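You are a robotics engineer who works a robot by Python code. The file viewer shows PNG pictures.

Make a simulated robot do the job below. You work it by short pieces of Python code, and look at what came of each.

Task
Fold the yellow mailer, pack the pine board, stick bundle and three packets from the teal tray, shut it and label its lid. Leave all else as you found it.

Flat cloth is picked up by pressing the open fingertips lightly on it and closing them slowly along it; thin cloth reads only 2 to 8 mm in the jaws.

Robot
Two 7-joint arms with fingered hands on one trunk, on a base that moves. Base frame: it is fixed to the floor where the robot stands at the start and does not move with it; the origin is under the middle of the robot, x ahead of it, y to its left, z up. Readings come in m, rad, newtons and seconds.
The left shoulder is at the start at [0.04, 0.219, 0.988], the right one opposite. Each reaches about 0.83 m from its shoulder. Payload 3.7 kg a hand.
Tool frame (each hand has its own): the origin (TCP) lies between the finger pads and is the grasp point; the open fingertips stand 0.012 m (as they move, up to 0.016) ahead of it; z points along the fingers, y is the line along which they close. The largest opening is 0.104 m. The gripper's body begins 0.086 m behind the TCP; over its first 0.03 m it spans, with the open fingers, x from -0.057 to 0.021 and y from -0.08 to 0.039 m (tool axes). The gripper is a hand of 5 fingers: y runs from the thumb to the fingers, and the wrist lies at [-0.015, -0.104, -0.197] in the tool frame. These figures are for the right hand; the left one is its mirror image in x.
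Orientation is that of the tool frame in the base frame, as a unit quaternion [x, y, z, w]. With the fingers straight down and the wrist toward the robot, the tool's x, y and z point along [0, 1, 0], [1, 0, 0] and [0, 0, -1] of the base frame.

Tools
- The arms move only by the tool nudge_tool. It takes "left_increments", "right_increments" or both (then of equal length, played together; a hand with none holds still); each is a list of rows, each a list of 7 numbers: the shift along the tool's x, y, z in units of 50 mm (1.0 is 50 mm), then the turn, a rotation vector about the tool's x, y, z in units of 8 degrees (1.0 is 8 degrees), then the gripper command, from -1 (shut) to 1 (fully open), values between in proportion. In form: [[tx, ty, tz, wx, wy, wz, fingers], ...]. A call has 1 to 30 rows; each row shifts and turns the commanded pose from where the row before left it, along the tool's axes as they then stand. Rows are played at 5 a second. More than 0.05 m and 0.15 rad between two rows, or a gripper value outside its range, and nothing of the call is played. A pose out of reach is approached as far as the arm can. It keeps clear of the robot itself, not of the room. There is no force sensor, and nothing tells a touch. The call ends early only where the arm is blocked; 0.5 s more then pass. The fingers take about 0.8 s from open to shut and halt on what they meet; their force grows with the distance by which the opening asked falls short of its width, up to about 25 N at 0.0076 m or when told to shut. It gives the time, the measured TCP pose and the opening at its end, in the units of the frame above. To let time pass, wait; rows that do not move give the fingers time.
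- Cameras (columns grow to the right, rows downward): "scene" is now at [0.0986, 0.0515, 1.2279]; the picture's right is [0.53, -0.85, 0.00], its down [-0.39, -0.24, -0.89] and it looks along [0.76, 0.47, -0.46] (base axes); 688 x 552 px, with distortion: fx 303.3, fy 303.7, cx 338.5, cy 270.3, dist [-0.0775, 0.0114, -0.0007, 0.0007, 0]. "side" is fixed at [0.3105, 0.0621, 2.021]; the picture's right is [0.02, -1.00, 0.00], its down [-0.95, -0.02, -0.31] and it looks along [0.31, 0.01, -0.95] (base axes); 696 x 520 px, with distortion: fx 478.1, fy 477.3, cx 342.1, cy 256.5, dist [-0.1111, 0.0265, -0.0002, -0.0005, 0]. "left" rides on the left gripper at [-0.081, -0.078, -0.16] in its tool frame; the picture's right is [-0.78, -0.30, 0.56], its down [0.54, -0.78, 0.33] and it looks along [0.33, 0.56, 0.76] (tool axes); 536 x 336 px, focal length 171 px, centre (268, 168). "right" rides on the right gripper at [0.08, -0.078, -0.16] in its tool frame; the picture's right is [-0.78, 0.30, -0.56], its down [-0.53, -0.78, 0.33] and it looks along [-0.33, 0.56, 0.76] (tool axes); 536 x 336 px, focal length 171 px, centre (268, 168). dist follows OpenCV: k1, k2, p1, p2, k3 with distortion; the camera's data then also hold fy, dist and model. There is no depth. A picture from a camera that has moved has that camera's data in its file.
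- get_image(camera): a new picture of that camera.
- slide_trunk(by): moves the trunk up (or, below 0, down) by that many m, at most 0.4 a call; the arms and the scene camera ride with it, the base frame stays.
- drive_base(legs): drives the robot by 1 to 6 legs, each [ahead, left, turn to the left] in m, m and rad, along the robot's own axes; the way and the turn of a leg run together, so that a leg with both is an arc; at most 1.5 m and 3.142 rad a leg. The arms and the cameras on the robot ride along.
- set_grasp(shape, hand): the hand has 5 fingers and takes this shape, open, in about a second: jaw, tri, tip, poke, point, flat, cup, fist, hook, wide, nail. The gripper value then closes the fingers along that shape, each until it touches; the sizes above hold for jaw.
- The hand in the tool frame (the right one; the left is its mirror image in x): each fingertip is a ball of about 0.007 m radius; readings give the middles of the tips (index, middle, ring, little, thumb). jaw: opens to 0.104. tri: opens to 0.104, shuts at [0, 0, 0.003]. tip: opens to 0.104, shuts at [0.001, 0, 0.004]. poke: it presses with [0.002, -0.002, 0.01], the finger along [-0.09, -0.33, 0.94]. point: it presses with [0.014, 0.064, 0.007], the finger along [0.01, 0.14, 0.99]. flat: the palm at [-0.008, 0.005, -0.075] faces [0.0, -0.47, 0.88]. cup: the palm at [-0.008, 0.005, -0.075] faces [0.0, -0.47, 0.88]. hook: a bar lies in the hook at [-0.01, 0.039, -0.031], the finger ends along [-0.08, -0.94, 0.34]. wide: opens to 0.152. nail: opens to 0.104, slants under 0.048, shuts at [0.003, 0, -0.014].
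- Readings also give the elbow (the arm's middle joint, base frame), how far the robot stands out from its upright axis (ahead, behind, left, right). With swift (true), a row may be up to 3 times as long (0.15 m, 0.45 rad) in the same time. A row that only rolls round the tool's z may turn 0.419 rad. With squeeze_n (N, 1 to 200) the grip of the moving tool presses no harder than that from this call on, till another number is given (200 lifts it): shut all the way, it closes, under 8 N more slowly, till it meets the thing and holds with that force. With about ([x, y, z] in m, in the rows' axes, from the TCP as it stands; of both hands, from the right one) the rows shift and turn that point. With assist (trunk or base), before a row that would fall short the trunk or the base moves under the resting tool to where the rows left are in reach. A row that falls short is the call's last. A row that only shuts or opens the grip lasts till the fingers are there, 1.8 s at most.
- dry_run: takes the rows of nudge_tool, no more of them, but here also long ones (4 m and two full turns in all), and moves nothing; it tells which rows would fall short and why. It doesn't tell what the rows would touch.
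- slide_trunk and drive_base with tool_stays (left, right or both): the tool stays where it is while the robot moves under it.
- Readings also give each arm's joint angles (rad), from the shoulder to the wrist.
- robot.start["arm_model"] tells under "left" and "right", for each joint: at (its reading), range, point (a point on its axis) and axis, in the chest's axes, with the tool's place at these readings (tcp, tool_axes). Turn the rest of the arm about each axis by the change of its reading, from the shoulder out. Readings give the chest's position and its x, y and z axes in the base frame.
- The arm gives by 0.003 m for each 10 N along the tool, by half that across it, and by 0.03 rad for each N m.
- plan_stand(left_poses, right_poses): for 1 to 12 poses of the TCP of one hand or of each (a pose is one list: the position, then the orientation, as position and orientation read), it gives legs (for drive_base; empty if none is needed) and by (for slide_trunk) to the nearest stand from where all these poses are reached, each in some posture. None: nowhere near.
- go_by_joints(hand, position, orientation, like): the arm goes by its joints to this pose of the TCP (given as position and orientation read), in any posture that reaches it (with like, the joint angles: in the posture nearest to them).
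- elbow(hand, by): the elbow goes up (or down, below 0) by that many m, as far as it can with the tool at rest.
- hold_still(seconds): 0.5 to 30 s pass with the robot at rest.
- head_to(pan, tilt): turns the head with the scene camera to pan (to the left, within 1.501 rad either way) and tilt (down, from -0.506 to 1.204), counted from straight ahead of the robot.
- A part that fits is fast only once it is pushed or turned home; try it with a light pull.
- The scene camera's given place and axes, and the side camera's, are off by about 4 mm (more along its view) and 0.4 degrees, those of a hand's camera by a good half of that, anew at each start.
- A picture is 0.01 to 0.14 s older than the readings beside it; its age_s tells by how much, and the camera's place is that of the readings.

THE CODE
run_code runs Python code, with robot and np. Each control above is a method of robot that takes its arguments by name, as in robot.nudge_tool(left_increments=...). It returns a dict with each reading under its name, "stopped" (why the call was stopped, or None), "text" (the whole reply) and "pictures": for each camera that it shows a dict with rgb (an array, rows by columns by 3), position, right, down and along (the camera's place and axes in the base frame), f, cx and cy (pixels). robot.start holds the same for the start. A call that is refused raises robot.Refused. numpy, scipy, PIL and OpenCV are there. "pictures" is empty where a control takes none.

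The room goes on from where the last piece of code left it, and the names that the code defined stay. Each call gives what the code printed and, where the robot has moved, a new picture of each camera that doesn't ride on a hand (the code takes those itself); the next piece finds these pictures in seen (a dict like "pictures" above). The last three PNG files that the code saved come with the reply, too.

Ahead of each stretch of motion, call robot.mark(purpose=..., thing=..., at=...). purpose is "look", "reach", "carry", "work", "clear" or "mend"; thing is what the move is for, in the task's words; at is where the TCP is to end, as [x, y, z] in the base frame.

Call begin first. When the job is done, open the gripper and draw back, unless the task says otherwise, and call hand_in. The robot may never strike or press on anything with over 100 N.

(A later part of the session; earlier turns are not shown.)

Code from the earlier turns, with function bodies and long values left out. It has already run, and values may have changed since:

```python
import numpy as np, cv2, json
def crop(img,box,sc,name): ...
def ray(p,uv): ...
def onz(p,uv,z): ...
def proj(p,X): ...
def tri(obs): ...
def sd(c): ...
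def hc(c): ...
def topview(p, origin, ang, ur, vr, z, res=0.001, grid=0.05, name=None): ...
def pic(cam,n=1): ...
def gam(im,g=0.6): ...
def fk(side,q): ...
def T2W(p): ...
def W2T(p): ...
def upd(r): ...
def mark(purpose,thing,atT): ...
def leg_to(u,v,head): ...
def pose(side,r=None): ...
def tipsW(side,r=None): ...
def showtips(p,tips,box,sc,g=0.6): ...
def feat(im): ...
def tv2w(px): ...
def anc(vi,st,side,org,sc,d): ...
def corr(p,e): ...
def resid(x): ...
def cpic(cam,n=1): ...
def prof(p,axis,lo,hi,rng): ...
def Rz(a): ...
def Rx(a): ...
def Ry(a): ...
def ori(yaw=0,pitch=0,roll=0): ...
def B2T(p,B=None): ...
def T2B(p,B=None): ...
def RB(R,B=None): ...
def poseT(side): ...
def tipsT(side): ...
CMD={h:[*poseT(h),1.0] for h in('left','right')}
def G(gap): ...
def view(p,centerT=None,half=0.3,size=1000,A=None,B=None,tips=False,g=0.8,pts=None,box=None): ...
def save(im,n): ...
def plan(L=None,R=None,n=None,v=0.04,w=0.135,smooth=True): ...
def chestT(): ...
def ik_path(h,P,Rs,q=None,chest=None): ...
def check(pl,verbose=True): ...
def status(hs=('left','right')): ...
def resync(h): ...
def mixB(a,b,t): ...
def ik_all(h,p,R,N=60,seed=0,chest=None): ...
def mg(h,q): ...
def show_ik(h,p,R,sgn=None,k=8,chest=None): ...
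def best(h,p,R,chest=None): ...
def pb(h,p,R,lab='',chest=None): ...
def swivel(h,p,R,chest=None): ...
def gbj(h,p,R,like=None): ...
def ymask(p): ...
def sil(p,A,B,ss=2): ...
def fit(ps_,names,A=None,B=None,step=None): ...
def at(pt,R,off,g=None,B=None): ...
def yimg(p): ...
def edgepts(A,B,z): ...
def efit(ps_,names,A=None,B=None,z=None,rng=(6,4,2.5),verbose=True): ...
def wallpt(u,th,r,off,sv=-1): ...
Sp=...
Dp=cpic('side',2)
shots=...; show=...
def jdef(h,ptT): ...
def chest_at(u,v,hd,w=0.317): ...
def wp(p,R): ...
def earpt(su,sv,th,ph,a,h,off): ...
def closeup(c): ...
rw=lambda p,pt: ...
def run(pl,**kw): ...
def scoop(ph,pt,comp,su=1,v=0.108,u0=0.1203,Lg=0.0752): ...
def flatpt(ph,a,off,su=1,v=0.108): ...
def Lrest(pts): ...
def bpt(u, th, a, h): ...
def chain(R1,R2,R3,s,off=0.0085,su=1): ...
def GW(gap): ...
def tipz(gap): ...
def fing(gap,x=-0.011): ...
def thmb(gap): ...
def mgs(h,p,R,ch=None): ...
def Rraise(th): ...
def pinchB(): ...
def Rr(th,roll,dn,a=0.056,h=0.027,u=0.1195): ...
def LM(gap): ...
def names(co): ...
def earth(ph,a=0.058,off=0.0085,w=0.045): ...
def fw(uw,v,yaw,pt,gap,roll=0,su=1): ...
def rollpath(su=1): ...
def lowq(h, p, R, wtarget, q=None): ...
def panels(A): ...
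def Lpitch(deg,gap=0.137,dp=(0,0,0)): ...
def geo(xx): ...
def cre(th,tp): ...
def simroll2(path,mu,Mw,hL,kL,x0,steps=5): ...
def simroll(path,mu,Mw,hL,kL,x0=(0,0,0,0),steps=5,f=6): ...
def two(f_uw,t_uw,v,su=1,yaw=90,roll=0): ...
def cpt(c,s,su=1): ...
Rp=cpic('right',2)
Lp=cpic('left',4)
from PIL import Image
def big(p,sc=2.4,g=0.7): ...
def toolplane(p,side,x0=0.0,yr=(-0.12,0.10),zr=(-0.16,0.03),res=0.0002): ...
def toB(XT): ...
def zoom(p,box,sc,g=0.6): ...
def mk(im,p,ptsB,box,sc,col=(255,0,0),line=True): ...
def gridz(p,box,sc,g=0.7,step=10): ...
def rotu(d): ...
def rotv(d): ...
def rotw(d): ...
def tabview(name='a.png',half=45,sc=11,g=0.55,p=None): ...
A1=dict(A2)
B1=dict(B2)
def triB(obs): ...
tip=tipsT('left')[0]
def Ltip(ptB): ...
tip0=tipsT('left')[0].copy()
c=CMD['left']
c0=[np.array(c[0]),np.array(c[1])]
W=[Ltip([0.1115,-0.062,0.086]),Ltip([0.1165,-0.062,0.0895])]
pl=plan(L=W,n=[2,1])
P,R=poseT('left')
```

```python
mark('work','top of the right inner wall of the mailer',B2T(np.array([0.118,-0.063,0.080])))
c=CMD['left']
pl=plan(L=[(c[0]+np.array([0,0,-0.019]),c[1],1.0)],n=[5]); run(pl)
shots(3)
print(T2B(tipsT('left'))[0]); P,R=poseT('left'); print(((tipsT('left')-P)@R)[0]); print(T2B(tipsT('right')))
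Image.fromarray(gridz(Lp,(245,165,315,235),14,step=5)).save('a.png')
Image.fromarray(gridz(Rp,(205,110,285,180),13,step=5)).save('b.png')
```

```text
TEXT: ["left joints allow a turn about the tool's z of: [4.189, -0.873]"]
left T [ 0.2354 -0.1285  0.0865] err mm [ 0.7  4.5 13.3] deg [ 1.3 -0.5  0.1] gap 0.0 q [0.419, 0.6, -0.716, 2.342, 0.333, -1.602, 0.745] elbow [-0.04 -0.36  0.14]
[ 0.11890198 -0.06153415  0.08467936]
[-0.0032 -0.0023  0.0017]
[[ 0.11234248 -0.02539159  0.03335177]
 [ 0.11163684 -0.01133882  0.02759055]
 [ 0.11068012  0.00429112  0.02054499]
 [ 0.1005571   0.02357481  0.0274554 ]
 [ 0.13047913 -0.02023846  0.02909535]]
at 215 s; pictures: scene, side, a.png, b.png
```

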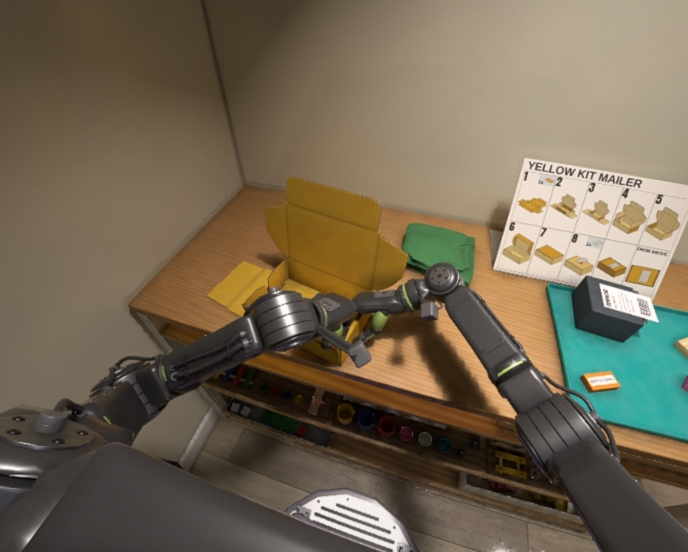

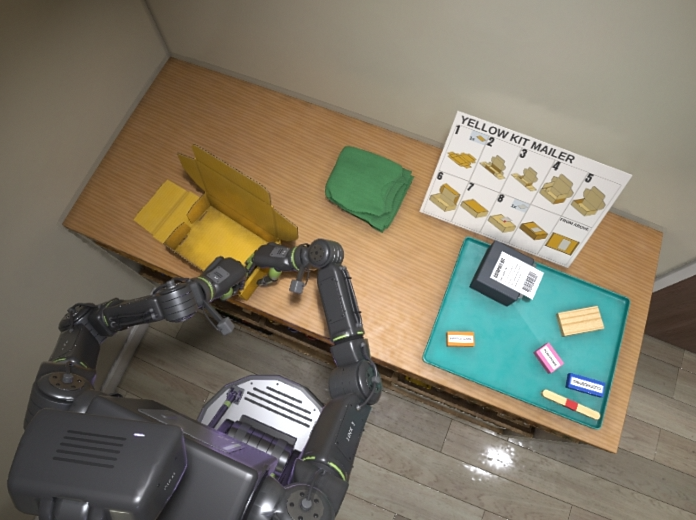

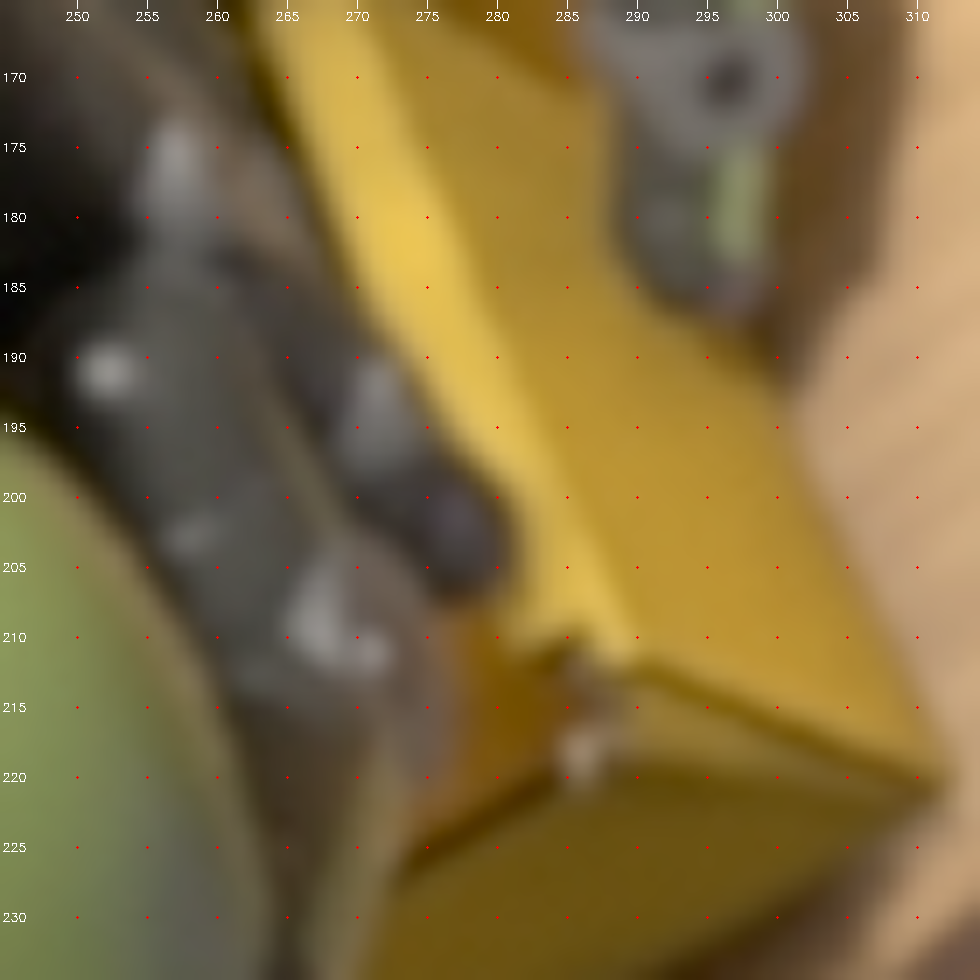

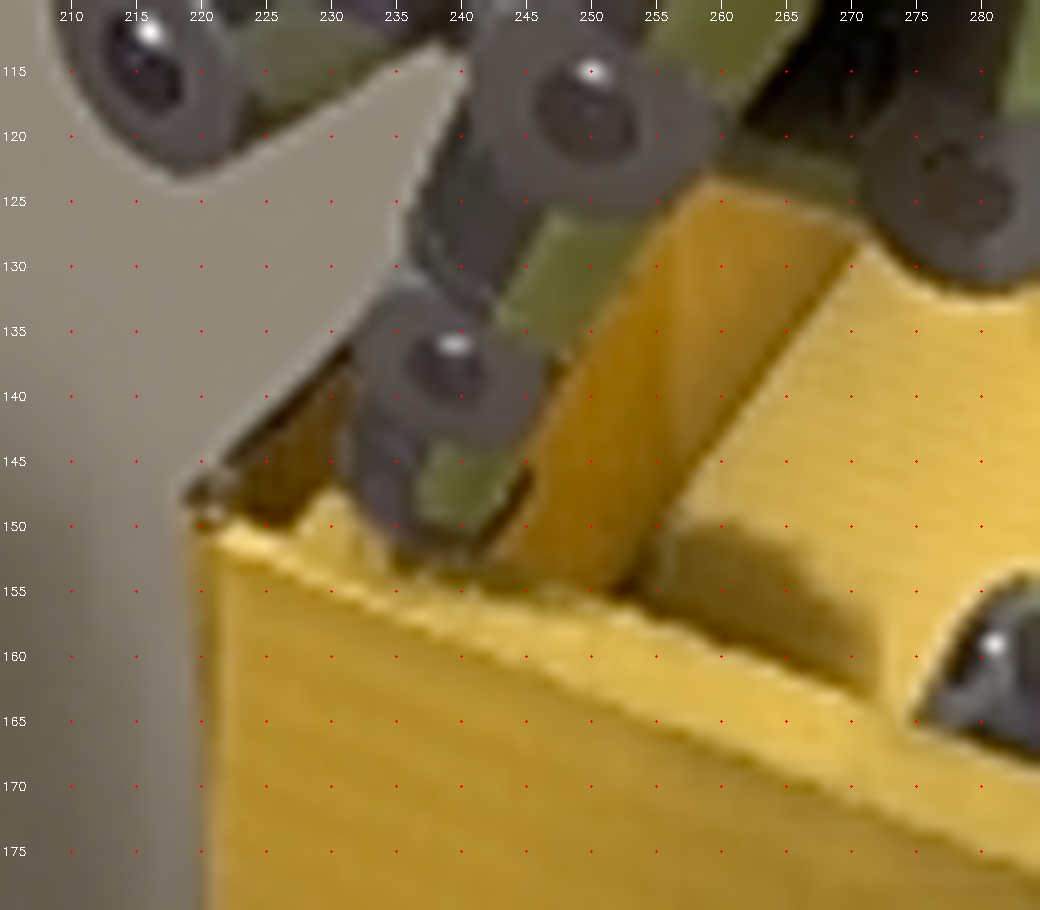

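```python
print('spine inner corner',triB([(Lp,(280.5,211.3)),(Rp,(229.7,147.0))]))
print('spine outer corner',triB([(Lp,(286.0,209.3)),(Rp,(226.3,150.6))]))
print('outer wall top corner',triB([(Lp,(290.2,211.7)),(Rp,(221.4,151.4))]))
A2,B2,z=efit([Lp,Rp,Sp,Dp],['u','v','yaw','F','Bk'],A=A1,B=B1,rng=(6,4,2.5))
show(A2,B2,'LR')
```

```text
spine inner corner (array([ 0.1161, -0.0705,  0.0739]), ([array([-0., -0.]), array([-0.,  0.])],))
spine outer corner (array([ 0.1225, -0.0711,  0.0728]), ([array([-0.3, -0.1]), array([-0.3,  0.2])],))
outer wall top corner (array([ 0.1253, -0.0752,  0.0714]), ([array([-0.6, -0.1]), array([-0.5,  0.4])],))
efit [ 0.134  -0.0473  0.    ] -11.45 z 0.0015 {'F': 89.8, 'Bk': 83.8} n [236, 184, 299, 312] med 0.79
at 215 s; pictures: a.png, b.png
```

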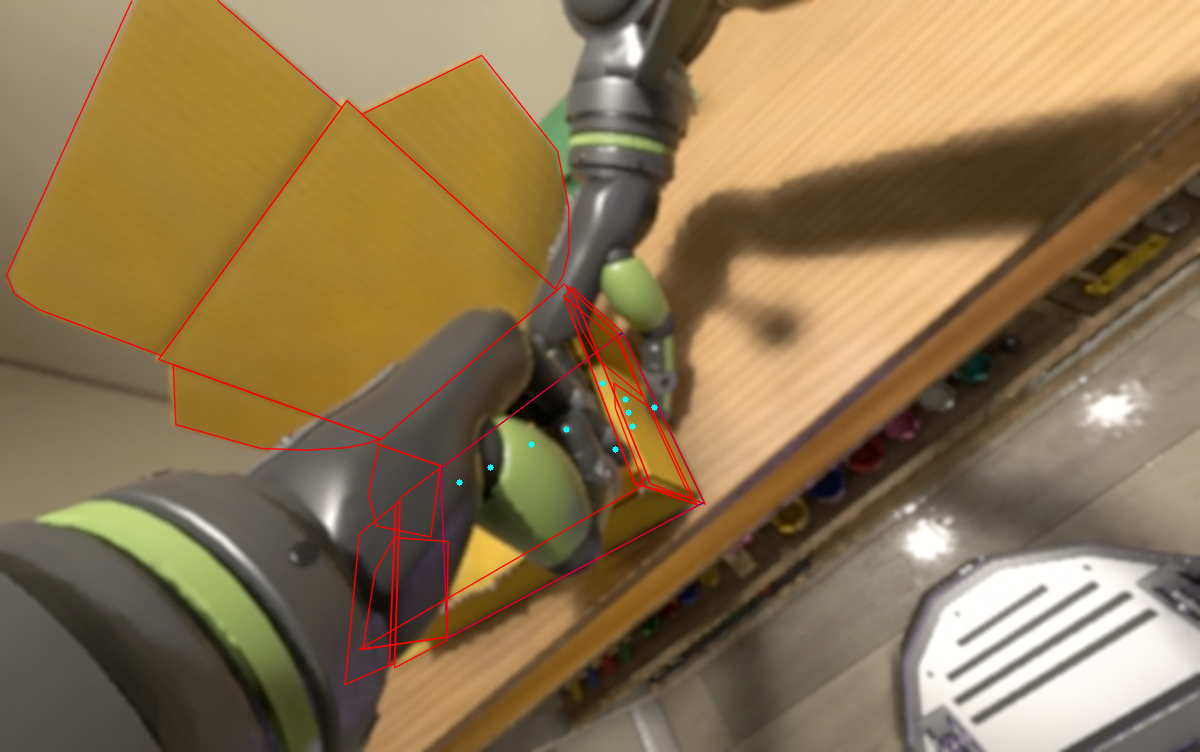

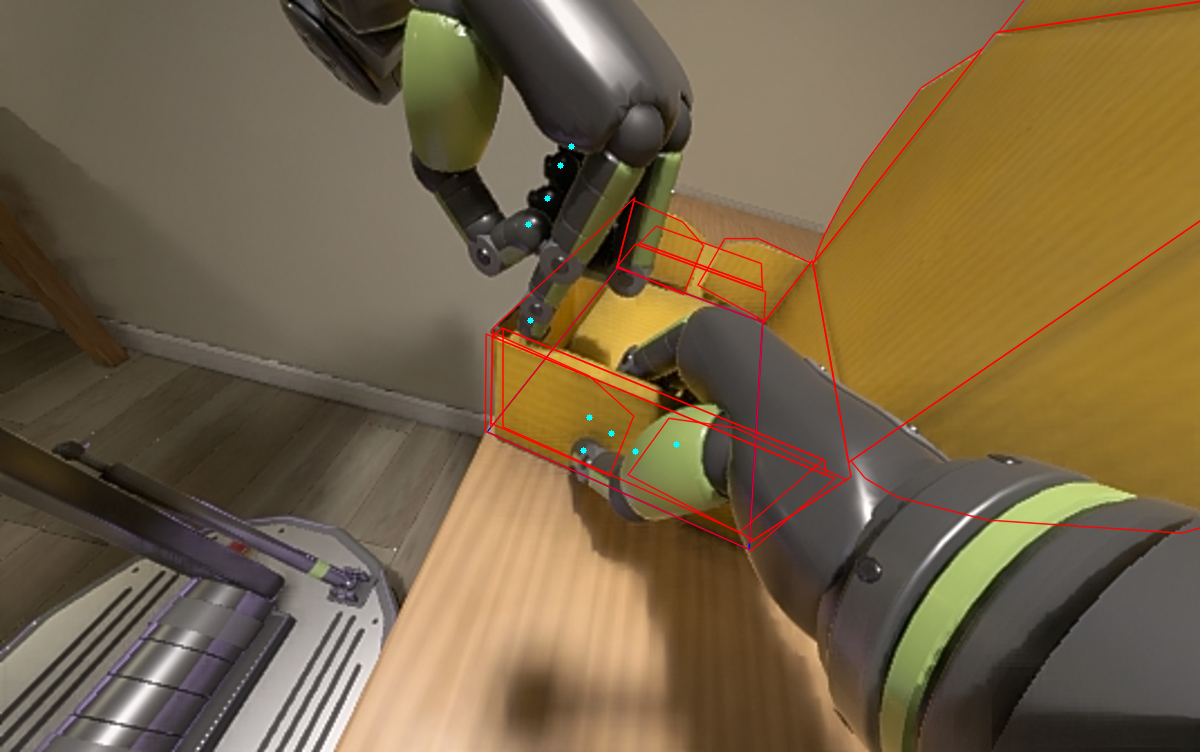

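```python
c=CMD['left']; d=CMD['right']
pl=plan(L=[(c[0]+np.array([-0.001,-0.001,-0.007]),c[1],1.0)],R=[(d[0]+np.array([0,0,-0.007]),d[1],-1)],n=[3]); run(pl,squeeze_n=15)
shots(4)
print(T2B(tipsT('left'))[0]); P,R=poseT('left'); print(((tipsT('left')-P)@R)[0]); print(T2B(tipsT('right')))
Image.fromarray(gridz(Lp,(260,185,305,230),22,step=5)).save('a.png')
Image.fromarray(gridz(Rp,(210,130,255,175),22,step=5)).save('b.png')
A2,B2,z=efit([Lp,Rp,Sp,Dp],['u','v','yaw','F','Bk','Lid'],A=A1,B=B1,rng=(6,4,2.5))
```

```text
TEXT: ["left joints allow a turn about the tool's z of: [4.189, -1.047]", "right joints allow a turn about the tool's z of: [2.618, -0.524]"]
left T [ 0.2369 -0.129   0.085 ] err mm [ 3.1  5.  18.8] deg [ 2.  -0.8  0.2] gap 0.0 q [0.412, 0.602, -0.716, 2.34, 0.323, -1.587, 0.745] elbow [-0.03 -0.36  0.14]
right T [ 0.2511 -0.09    0.0308] err mm [ 0.1 -2.   6.3] deg [-0.8  1.4 -1.3] gap 0.0137 q [0.824, 0.049, -0.84, 1.005, 1.578, -1.323, -0.82] elbow [ 0.57 -0.24  0.18]
[ 0.12046418 -0.0616827   0.08315882]
[-0.0032 -0.0023  0.0017]
[[ 0.11138178 -0.02570453  0.03377757]
 [ 0.10989073 -0.010494    0.02656395]
 [ 0.10954406  0.00402741  0.02110972]
 [ 0.09950285  0.02327942  0.02822478]
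 [ 0.13065419 -0.02077526  0.0294248 ]]
efit [ 0.1358 -0.0452  0.    ] -11.41 z 0.0015 {'F': 87.0, 'Bk': 85.0, 'Lid': -1.0} n [213, 210, 301, 314] med 0.75
at 216 s; pictures: scene, side, a.png, b.png
```

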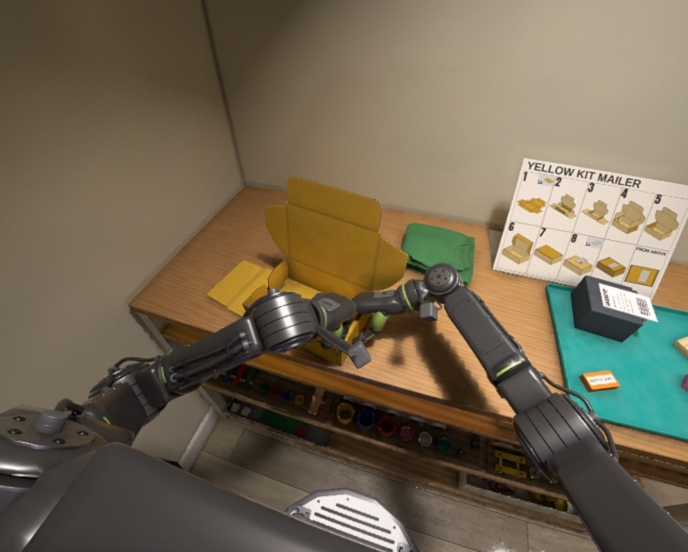

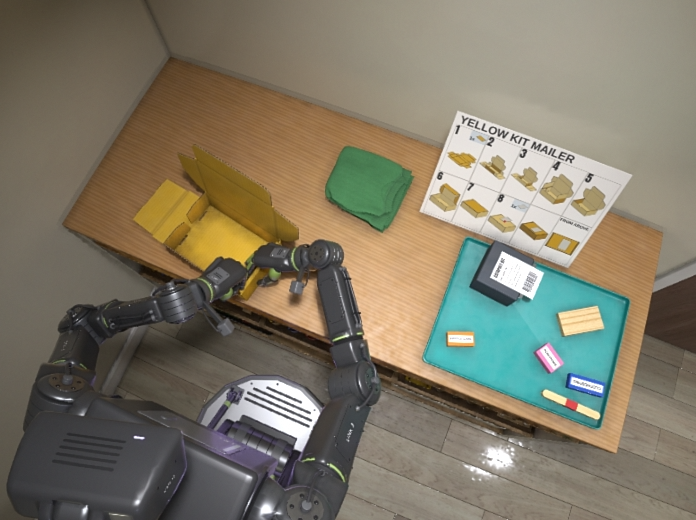

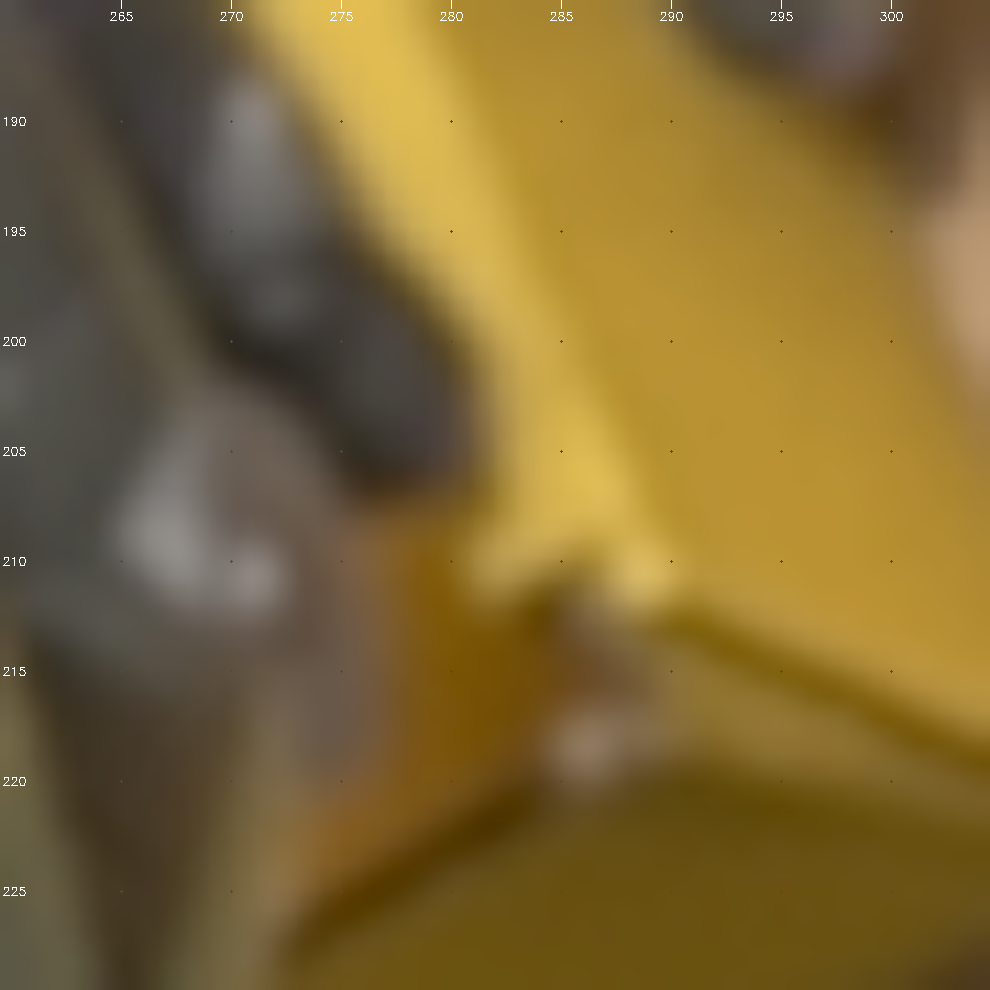

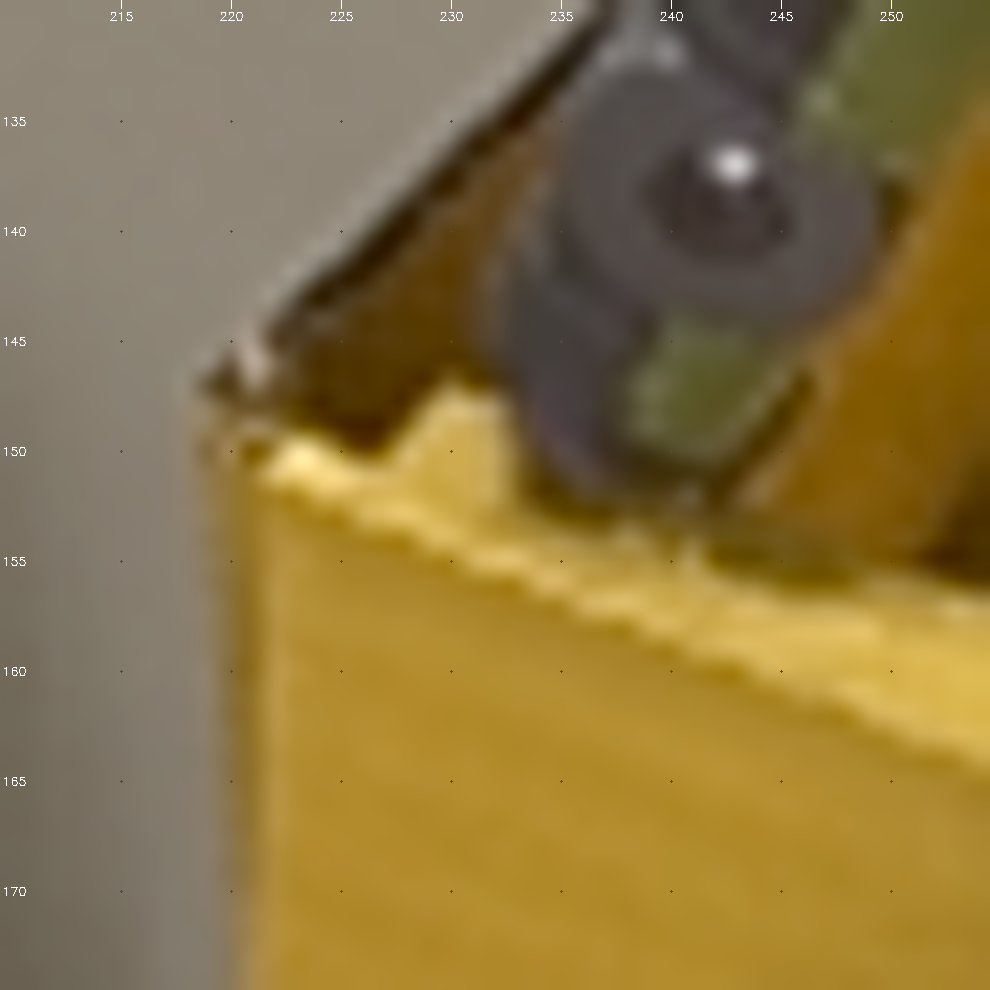

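```python
print('inner',triB([(Lp,(280.5,212.0)),(Rp,(230.0,146.8))]),'wall',triB([(Lp,(290.3,212.0)),(Rp,(221.4,151.2))]))
d=CMD['right']
pl=plan(R=[(d[0]+np.array([0.0005,0,0.0]),d[1],-1)],n=[2]); run(pl,squeeze_n=200)
status(('left',))
shots(4)
print(T2B(tipsT('left'))[0]); print(T2B(tipsT('right')))
Image.fromarray(gridz(Lp,(260,185,305,230),22,step=5)).save('a.png')
Image.fromarray(gridz(Rp,(210,130,255,175),22,step=5)).save('b.png')
```

```text
inner (array([ 0.1179, -0.0713,  0.0743]), ([array([-0.7, -0.1]), array([-0.7,  0.5])],)) wall (array([ 0.1277, -0.0759,  0.0723]), ([array([-1.3, -0.2]), array([-1.1,  0.8])],))
TEXT: ["right joints allow a turn about the tool's z of: [2.618, -0.524]"]
right T [ 0.2514 -0.0898  0.0306] err mm [-0.1 -1.8  6.1] deg [-0.8  1.3 -1.2] gap 0.0129 q [0.826, 0.049, -0.838, 1.0, 1.578, -1.326, -0.824] elbow [ 0.57 -0.24  0.18]
left T [ 0.2379 -0.1291  0.0866] err mm [ 4.1  5.  20.4] deg [ 1.9 -0.7  0.1] gap 0.0 q [0.41, 0.604, -0.716, 2.342, 0.325, -1.588, 0.745] elbow [-0.03 -0.37  0.14]
[ 0.12142829 -0.06153627  0.08475943]
[[ 0.11148443 -0.02645912  0.03365134]
 [ 0.11009158 -0.01024841  0.02634498]
 [ 0.10974908  0.00427662  0.02090014]
 [ 0.10176743  0.02342785  0.02600148]
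 [ 0.12992485 -0.02082879  0.02994593]]
at 217 s; pictures: scene, side, a.png, b.png
```

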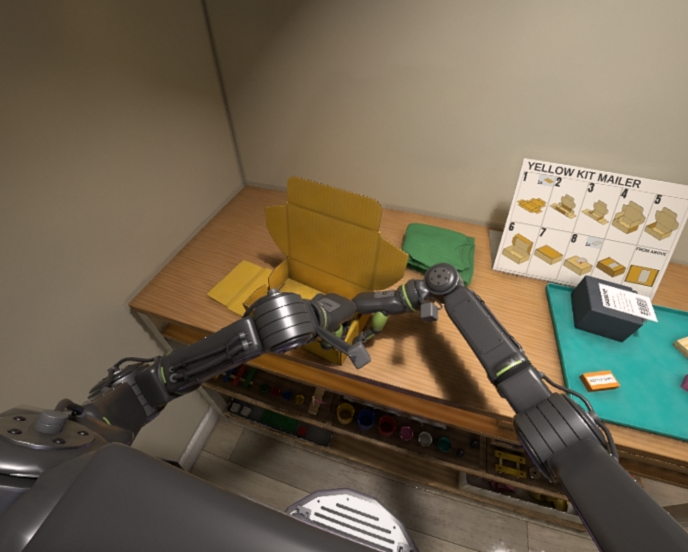

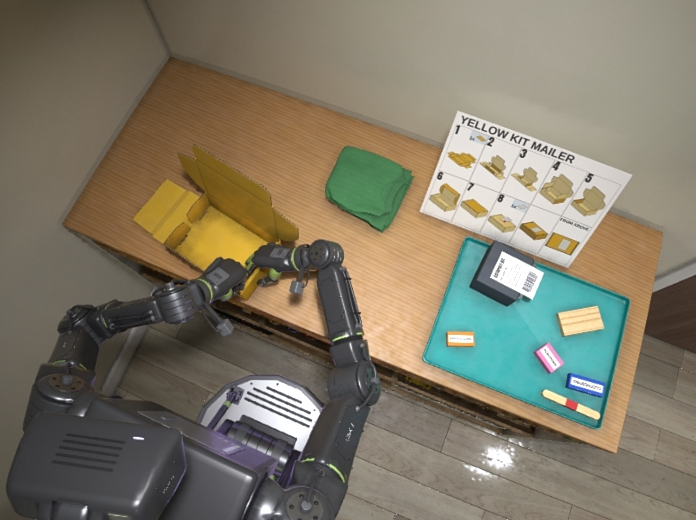

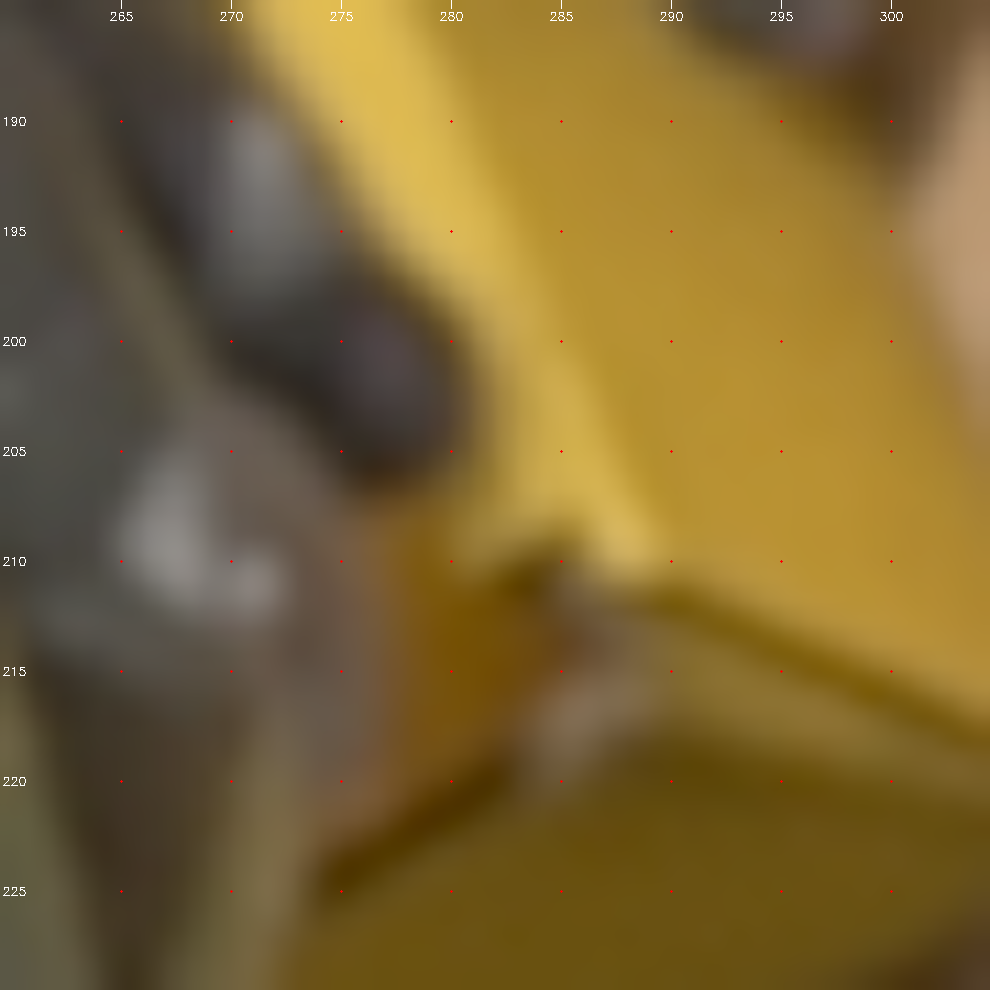

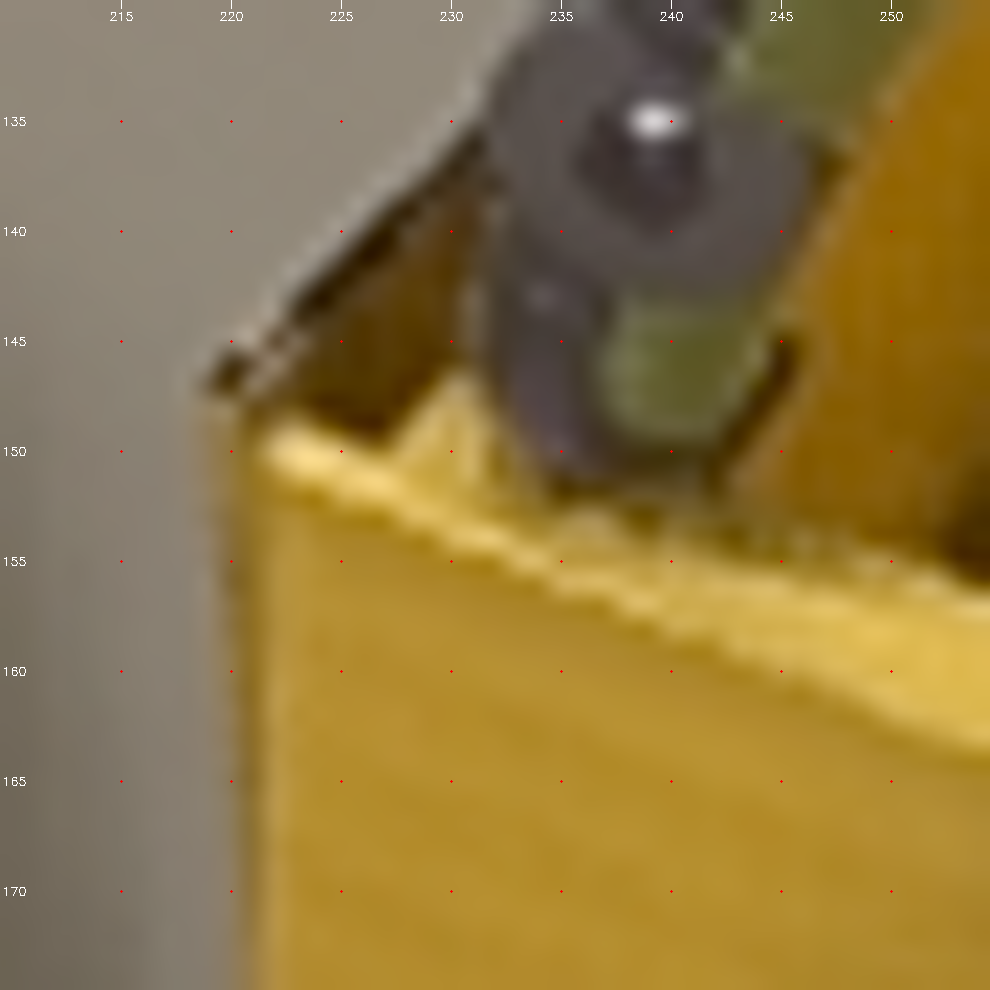

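```python
mark('clear','right inner wall of the mailer',B2T(np.array([0.118,-0.063,0.095])))
c=CMD['left']; d=CMD['right']
inw=B2T(np.array([-0.004,0,0]))-B2T(np.array([0.,0,0]))
Rt=(d[0]+np.array([0,0,0.008])+inw,d[1],GW(0.028))
pl=plan(L=[(c[0],c[1],1.0),(c[0]+np.array([0,0.001,0.026]),c[1],1.0)],R=[Rt,Rt],n=[2,5])
for i in range(7): pl['right']['rows'][i][6]=GW(0.028)
run(pl)
shots(4)
print(T2B(tipsT('left'))[0]); print(T2B(tipsT('right')))
Image.fromarray(gridz(Lp,(260,185,305,230),22,step=5)).save('a.png')
Image.fromarray(gridz(Rp,(210,130,255,175),22,step=5)).save('b.png')
Image.fromarray(zoom(Rp,(170,100,380,270),5)).save('c.png')
```

```text
TEXT: ["left joints allow a turn about the tool's z of: [4.189, -0.524]", "right joints allow a turn about the tool's z of: [2.618, -0.524]"]
left T [ 0.2333 -0.1303  0.091 ] err mm [-0.4  2.7 -1.2] deg [-0.   0.   0.1] gap 0.0 q [0.438, 0.597, -0.703, 2.356, 0.367, -1.651, 0.742] elbow [-0.03 -0.36  0.14]
right T [ 0.2492 -0.0901  0.0319] err mm [ 1.6 -2.9 -0.6] deg [-1.2  0.7 -1. ] gap 0.0275 q [0.826, 0.047, -0.843, 1.021, 1.567, -1.326, -0.798] elbow [ 0.57 -0.24  0.17]
[ 0.11553125 -0.05945759  0.08786605]
[[ 0.10120211 -0.0270519   0.03605171]
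 [ 0.09824983 -0.01313966  0.02849237]
 [ 0.09609854  0.0031863   0.02465894]
 [ 0.09346271  0.02215724  0.02780471]
 [ 0.14227471 -0.01849645  0.02466682]]
at 219 s; pictures: scene, side, a.png, b.png, c.png
```

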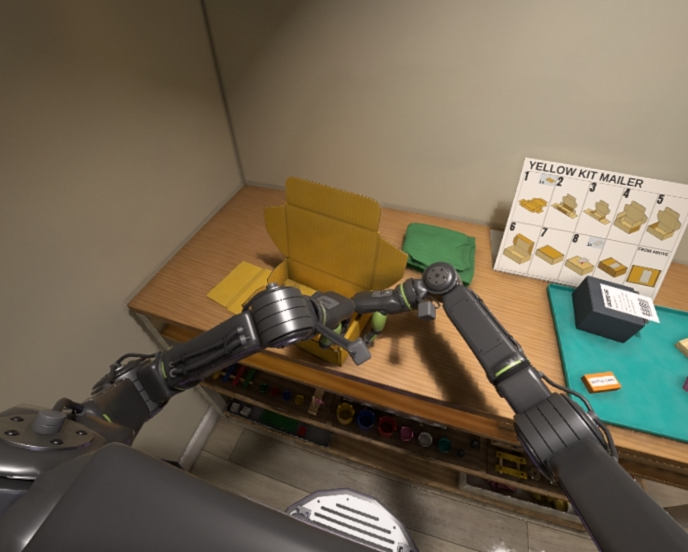

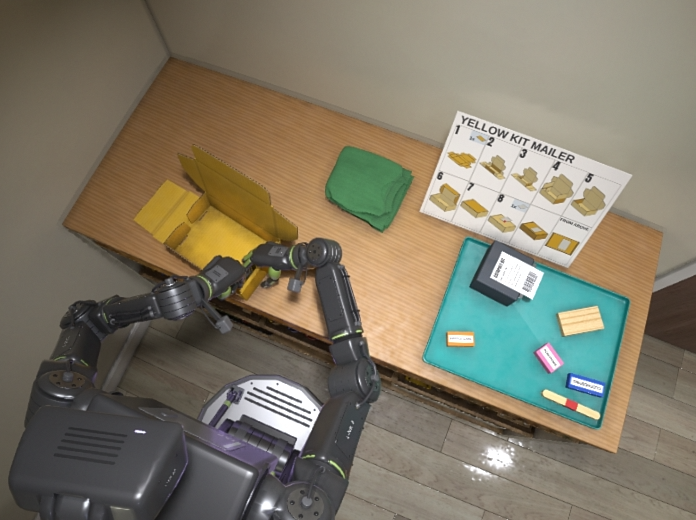

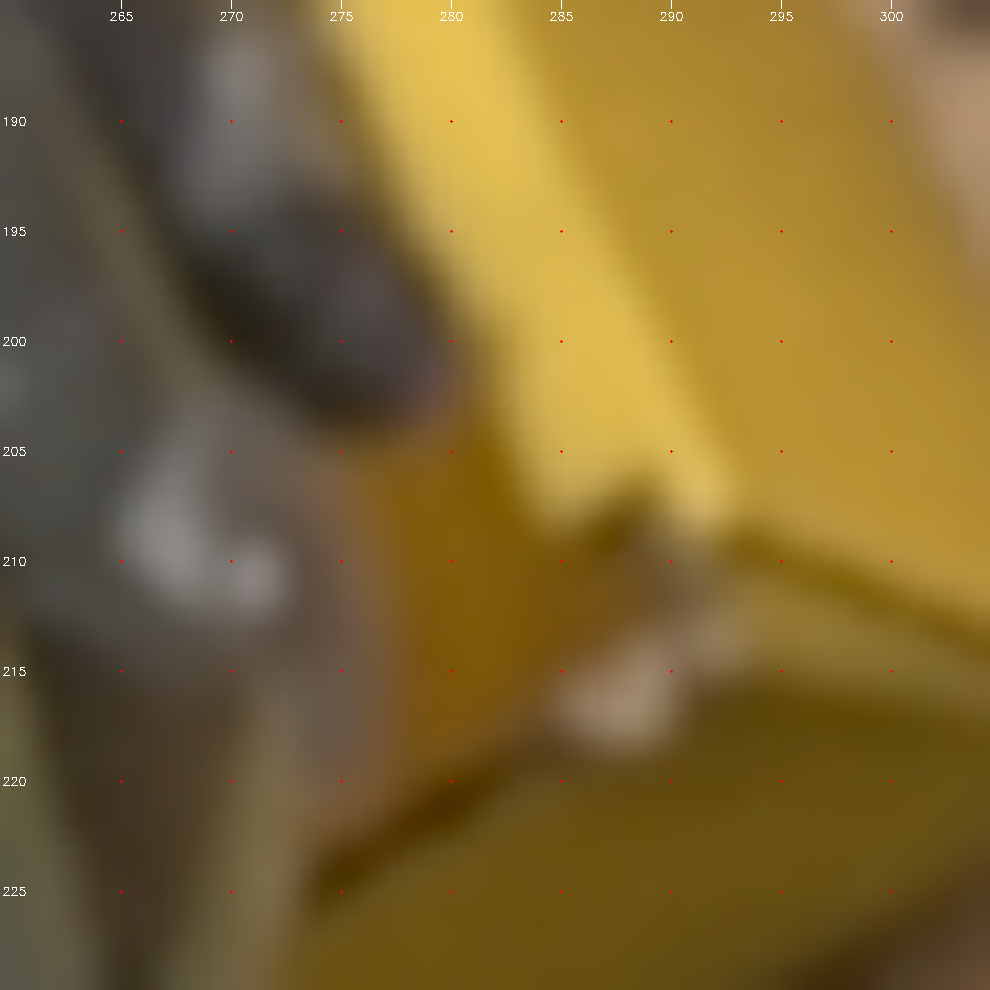

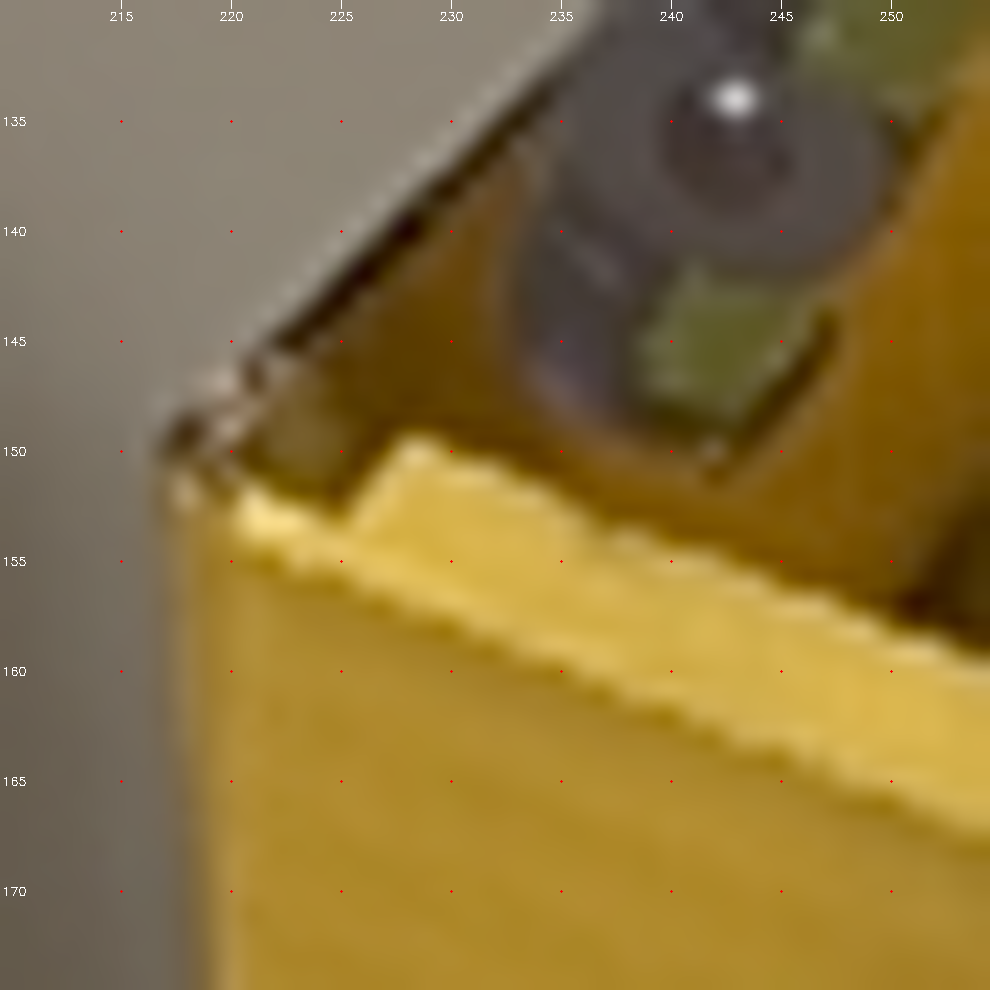

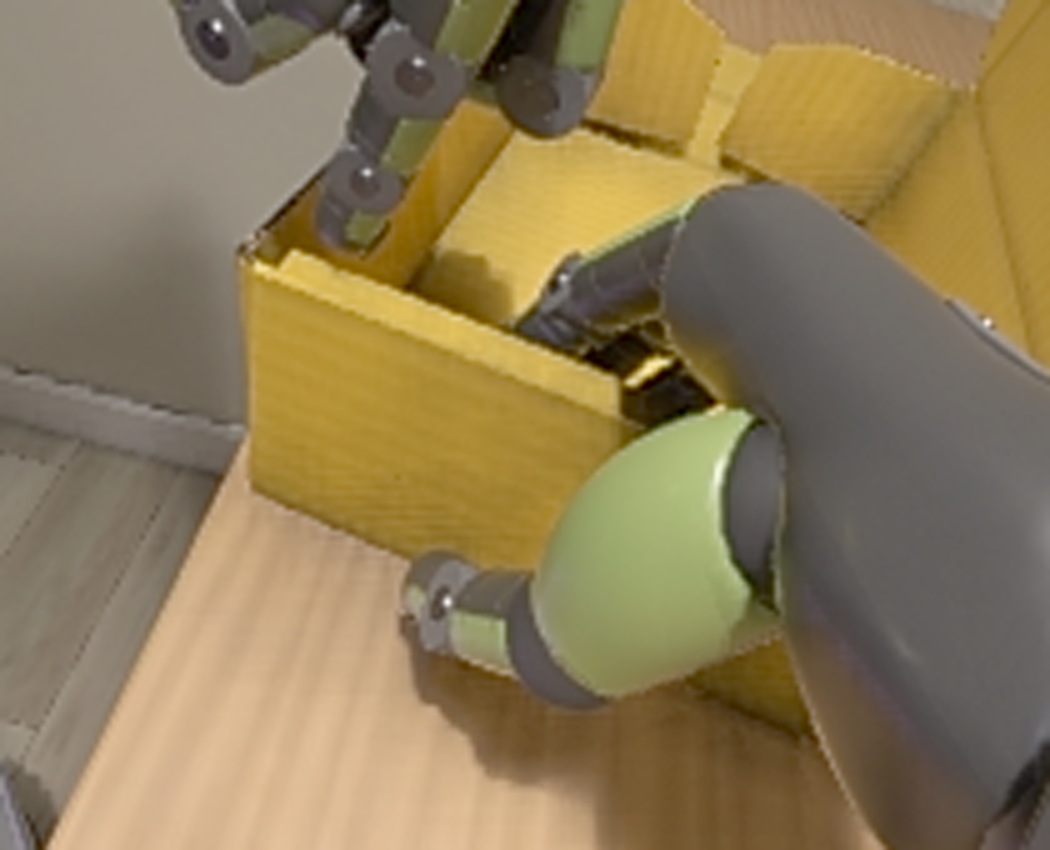

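```python
print('inner',triB([(Lp,(283.5,209.2)),(Rp,(228.0,149.2))]),'wall',triB([(Lp,(293.2,208.5)),(Rp,(220.2,153.8))]))
A2,B2,z=efit([Lp,Rp,Sp,Dp],['u','v','yaw','F','Bk','Lid'],A=A1,B=B1,rng=(6,4,2.5))
show(A2,B2,'LR')
save(view(Dp,B2T(np.array([0.08,0,0.04])),0.15,900),'c.png')
```

```text
inner (array([ 0.1154, -0.0724,  0.074 ]), ([array([0.9, 0.2]), array([ 0.8, -0.6])],)) wall (array([ 0.1252, -0.0762,  0.072 ]), ([array([0.1, 0. ]), array([ 0.1, -0.1])],))
efit [ 0.1338 -0.0464  0.    ] -11.32 z 0.0015 {'F': 88.6, 'Bk': 85.2, 'Lid': -1.4} n [237, 220, 295, 306] med 0.77
at 219 s; pictures: a.png, b.png, c.png
```

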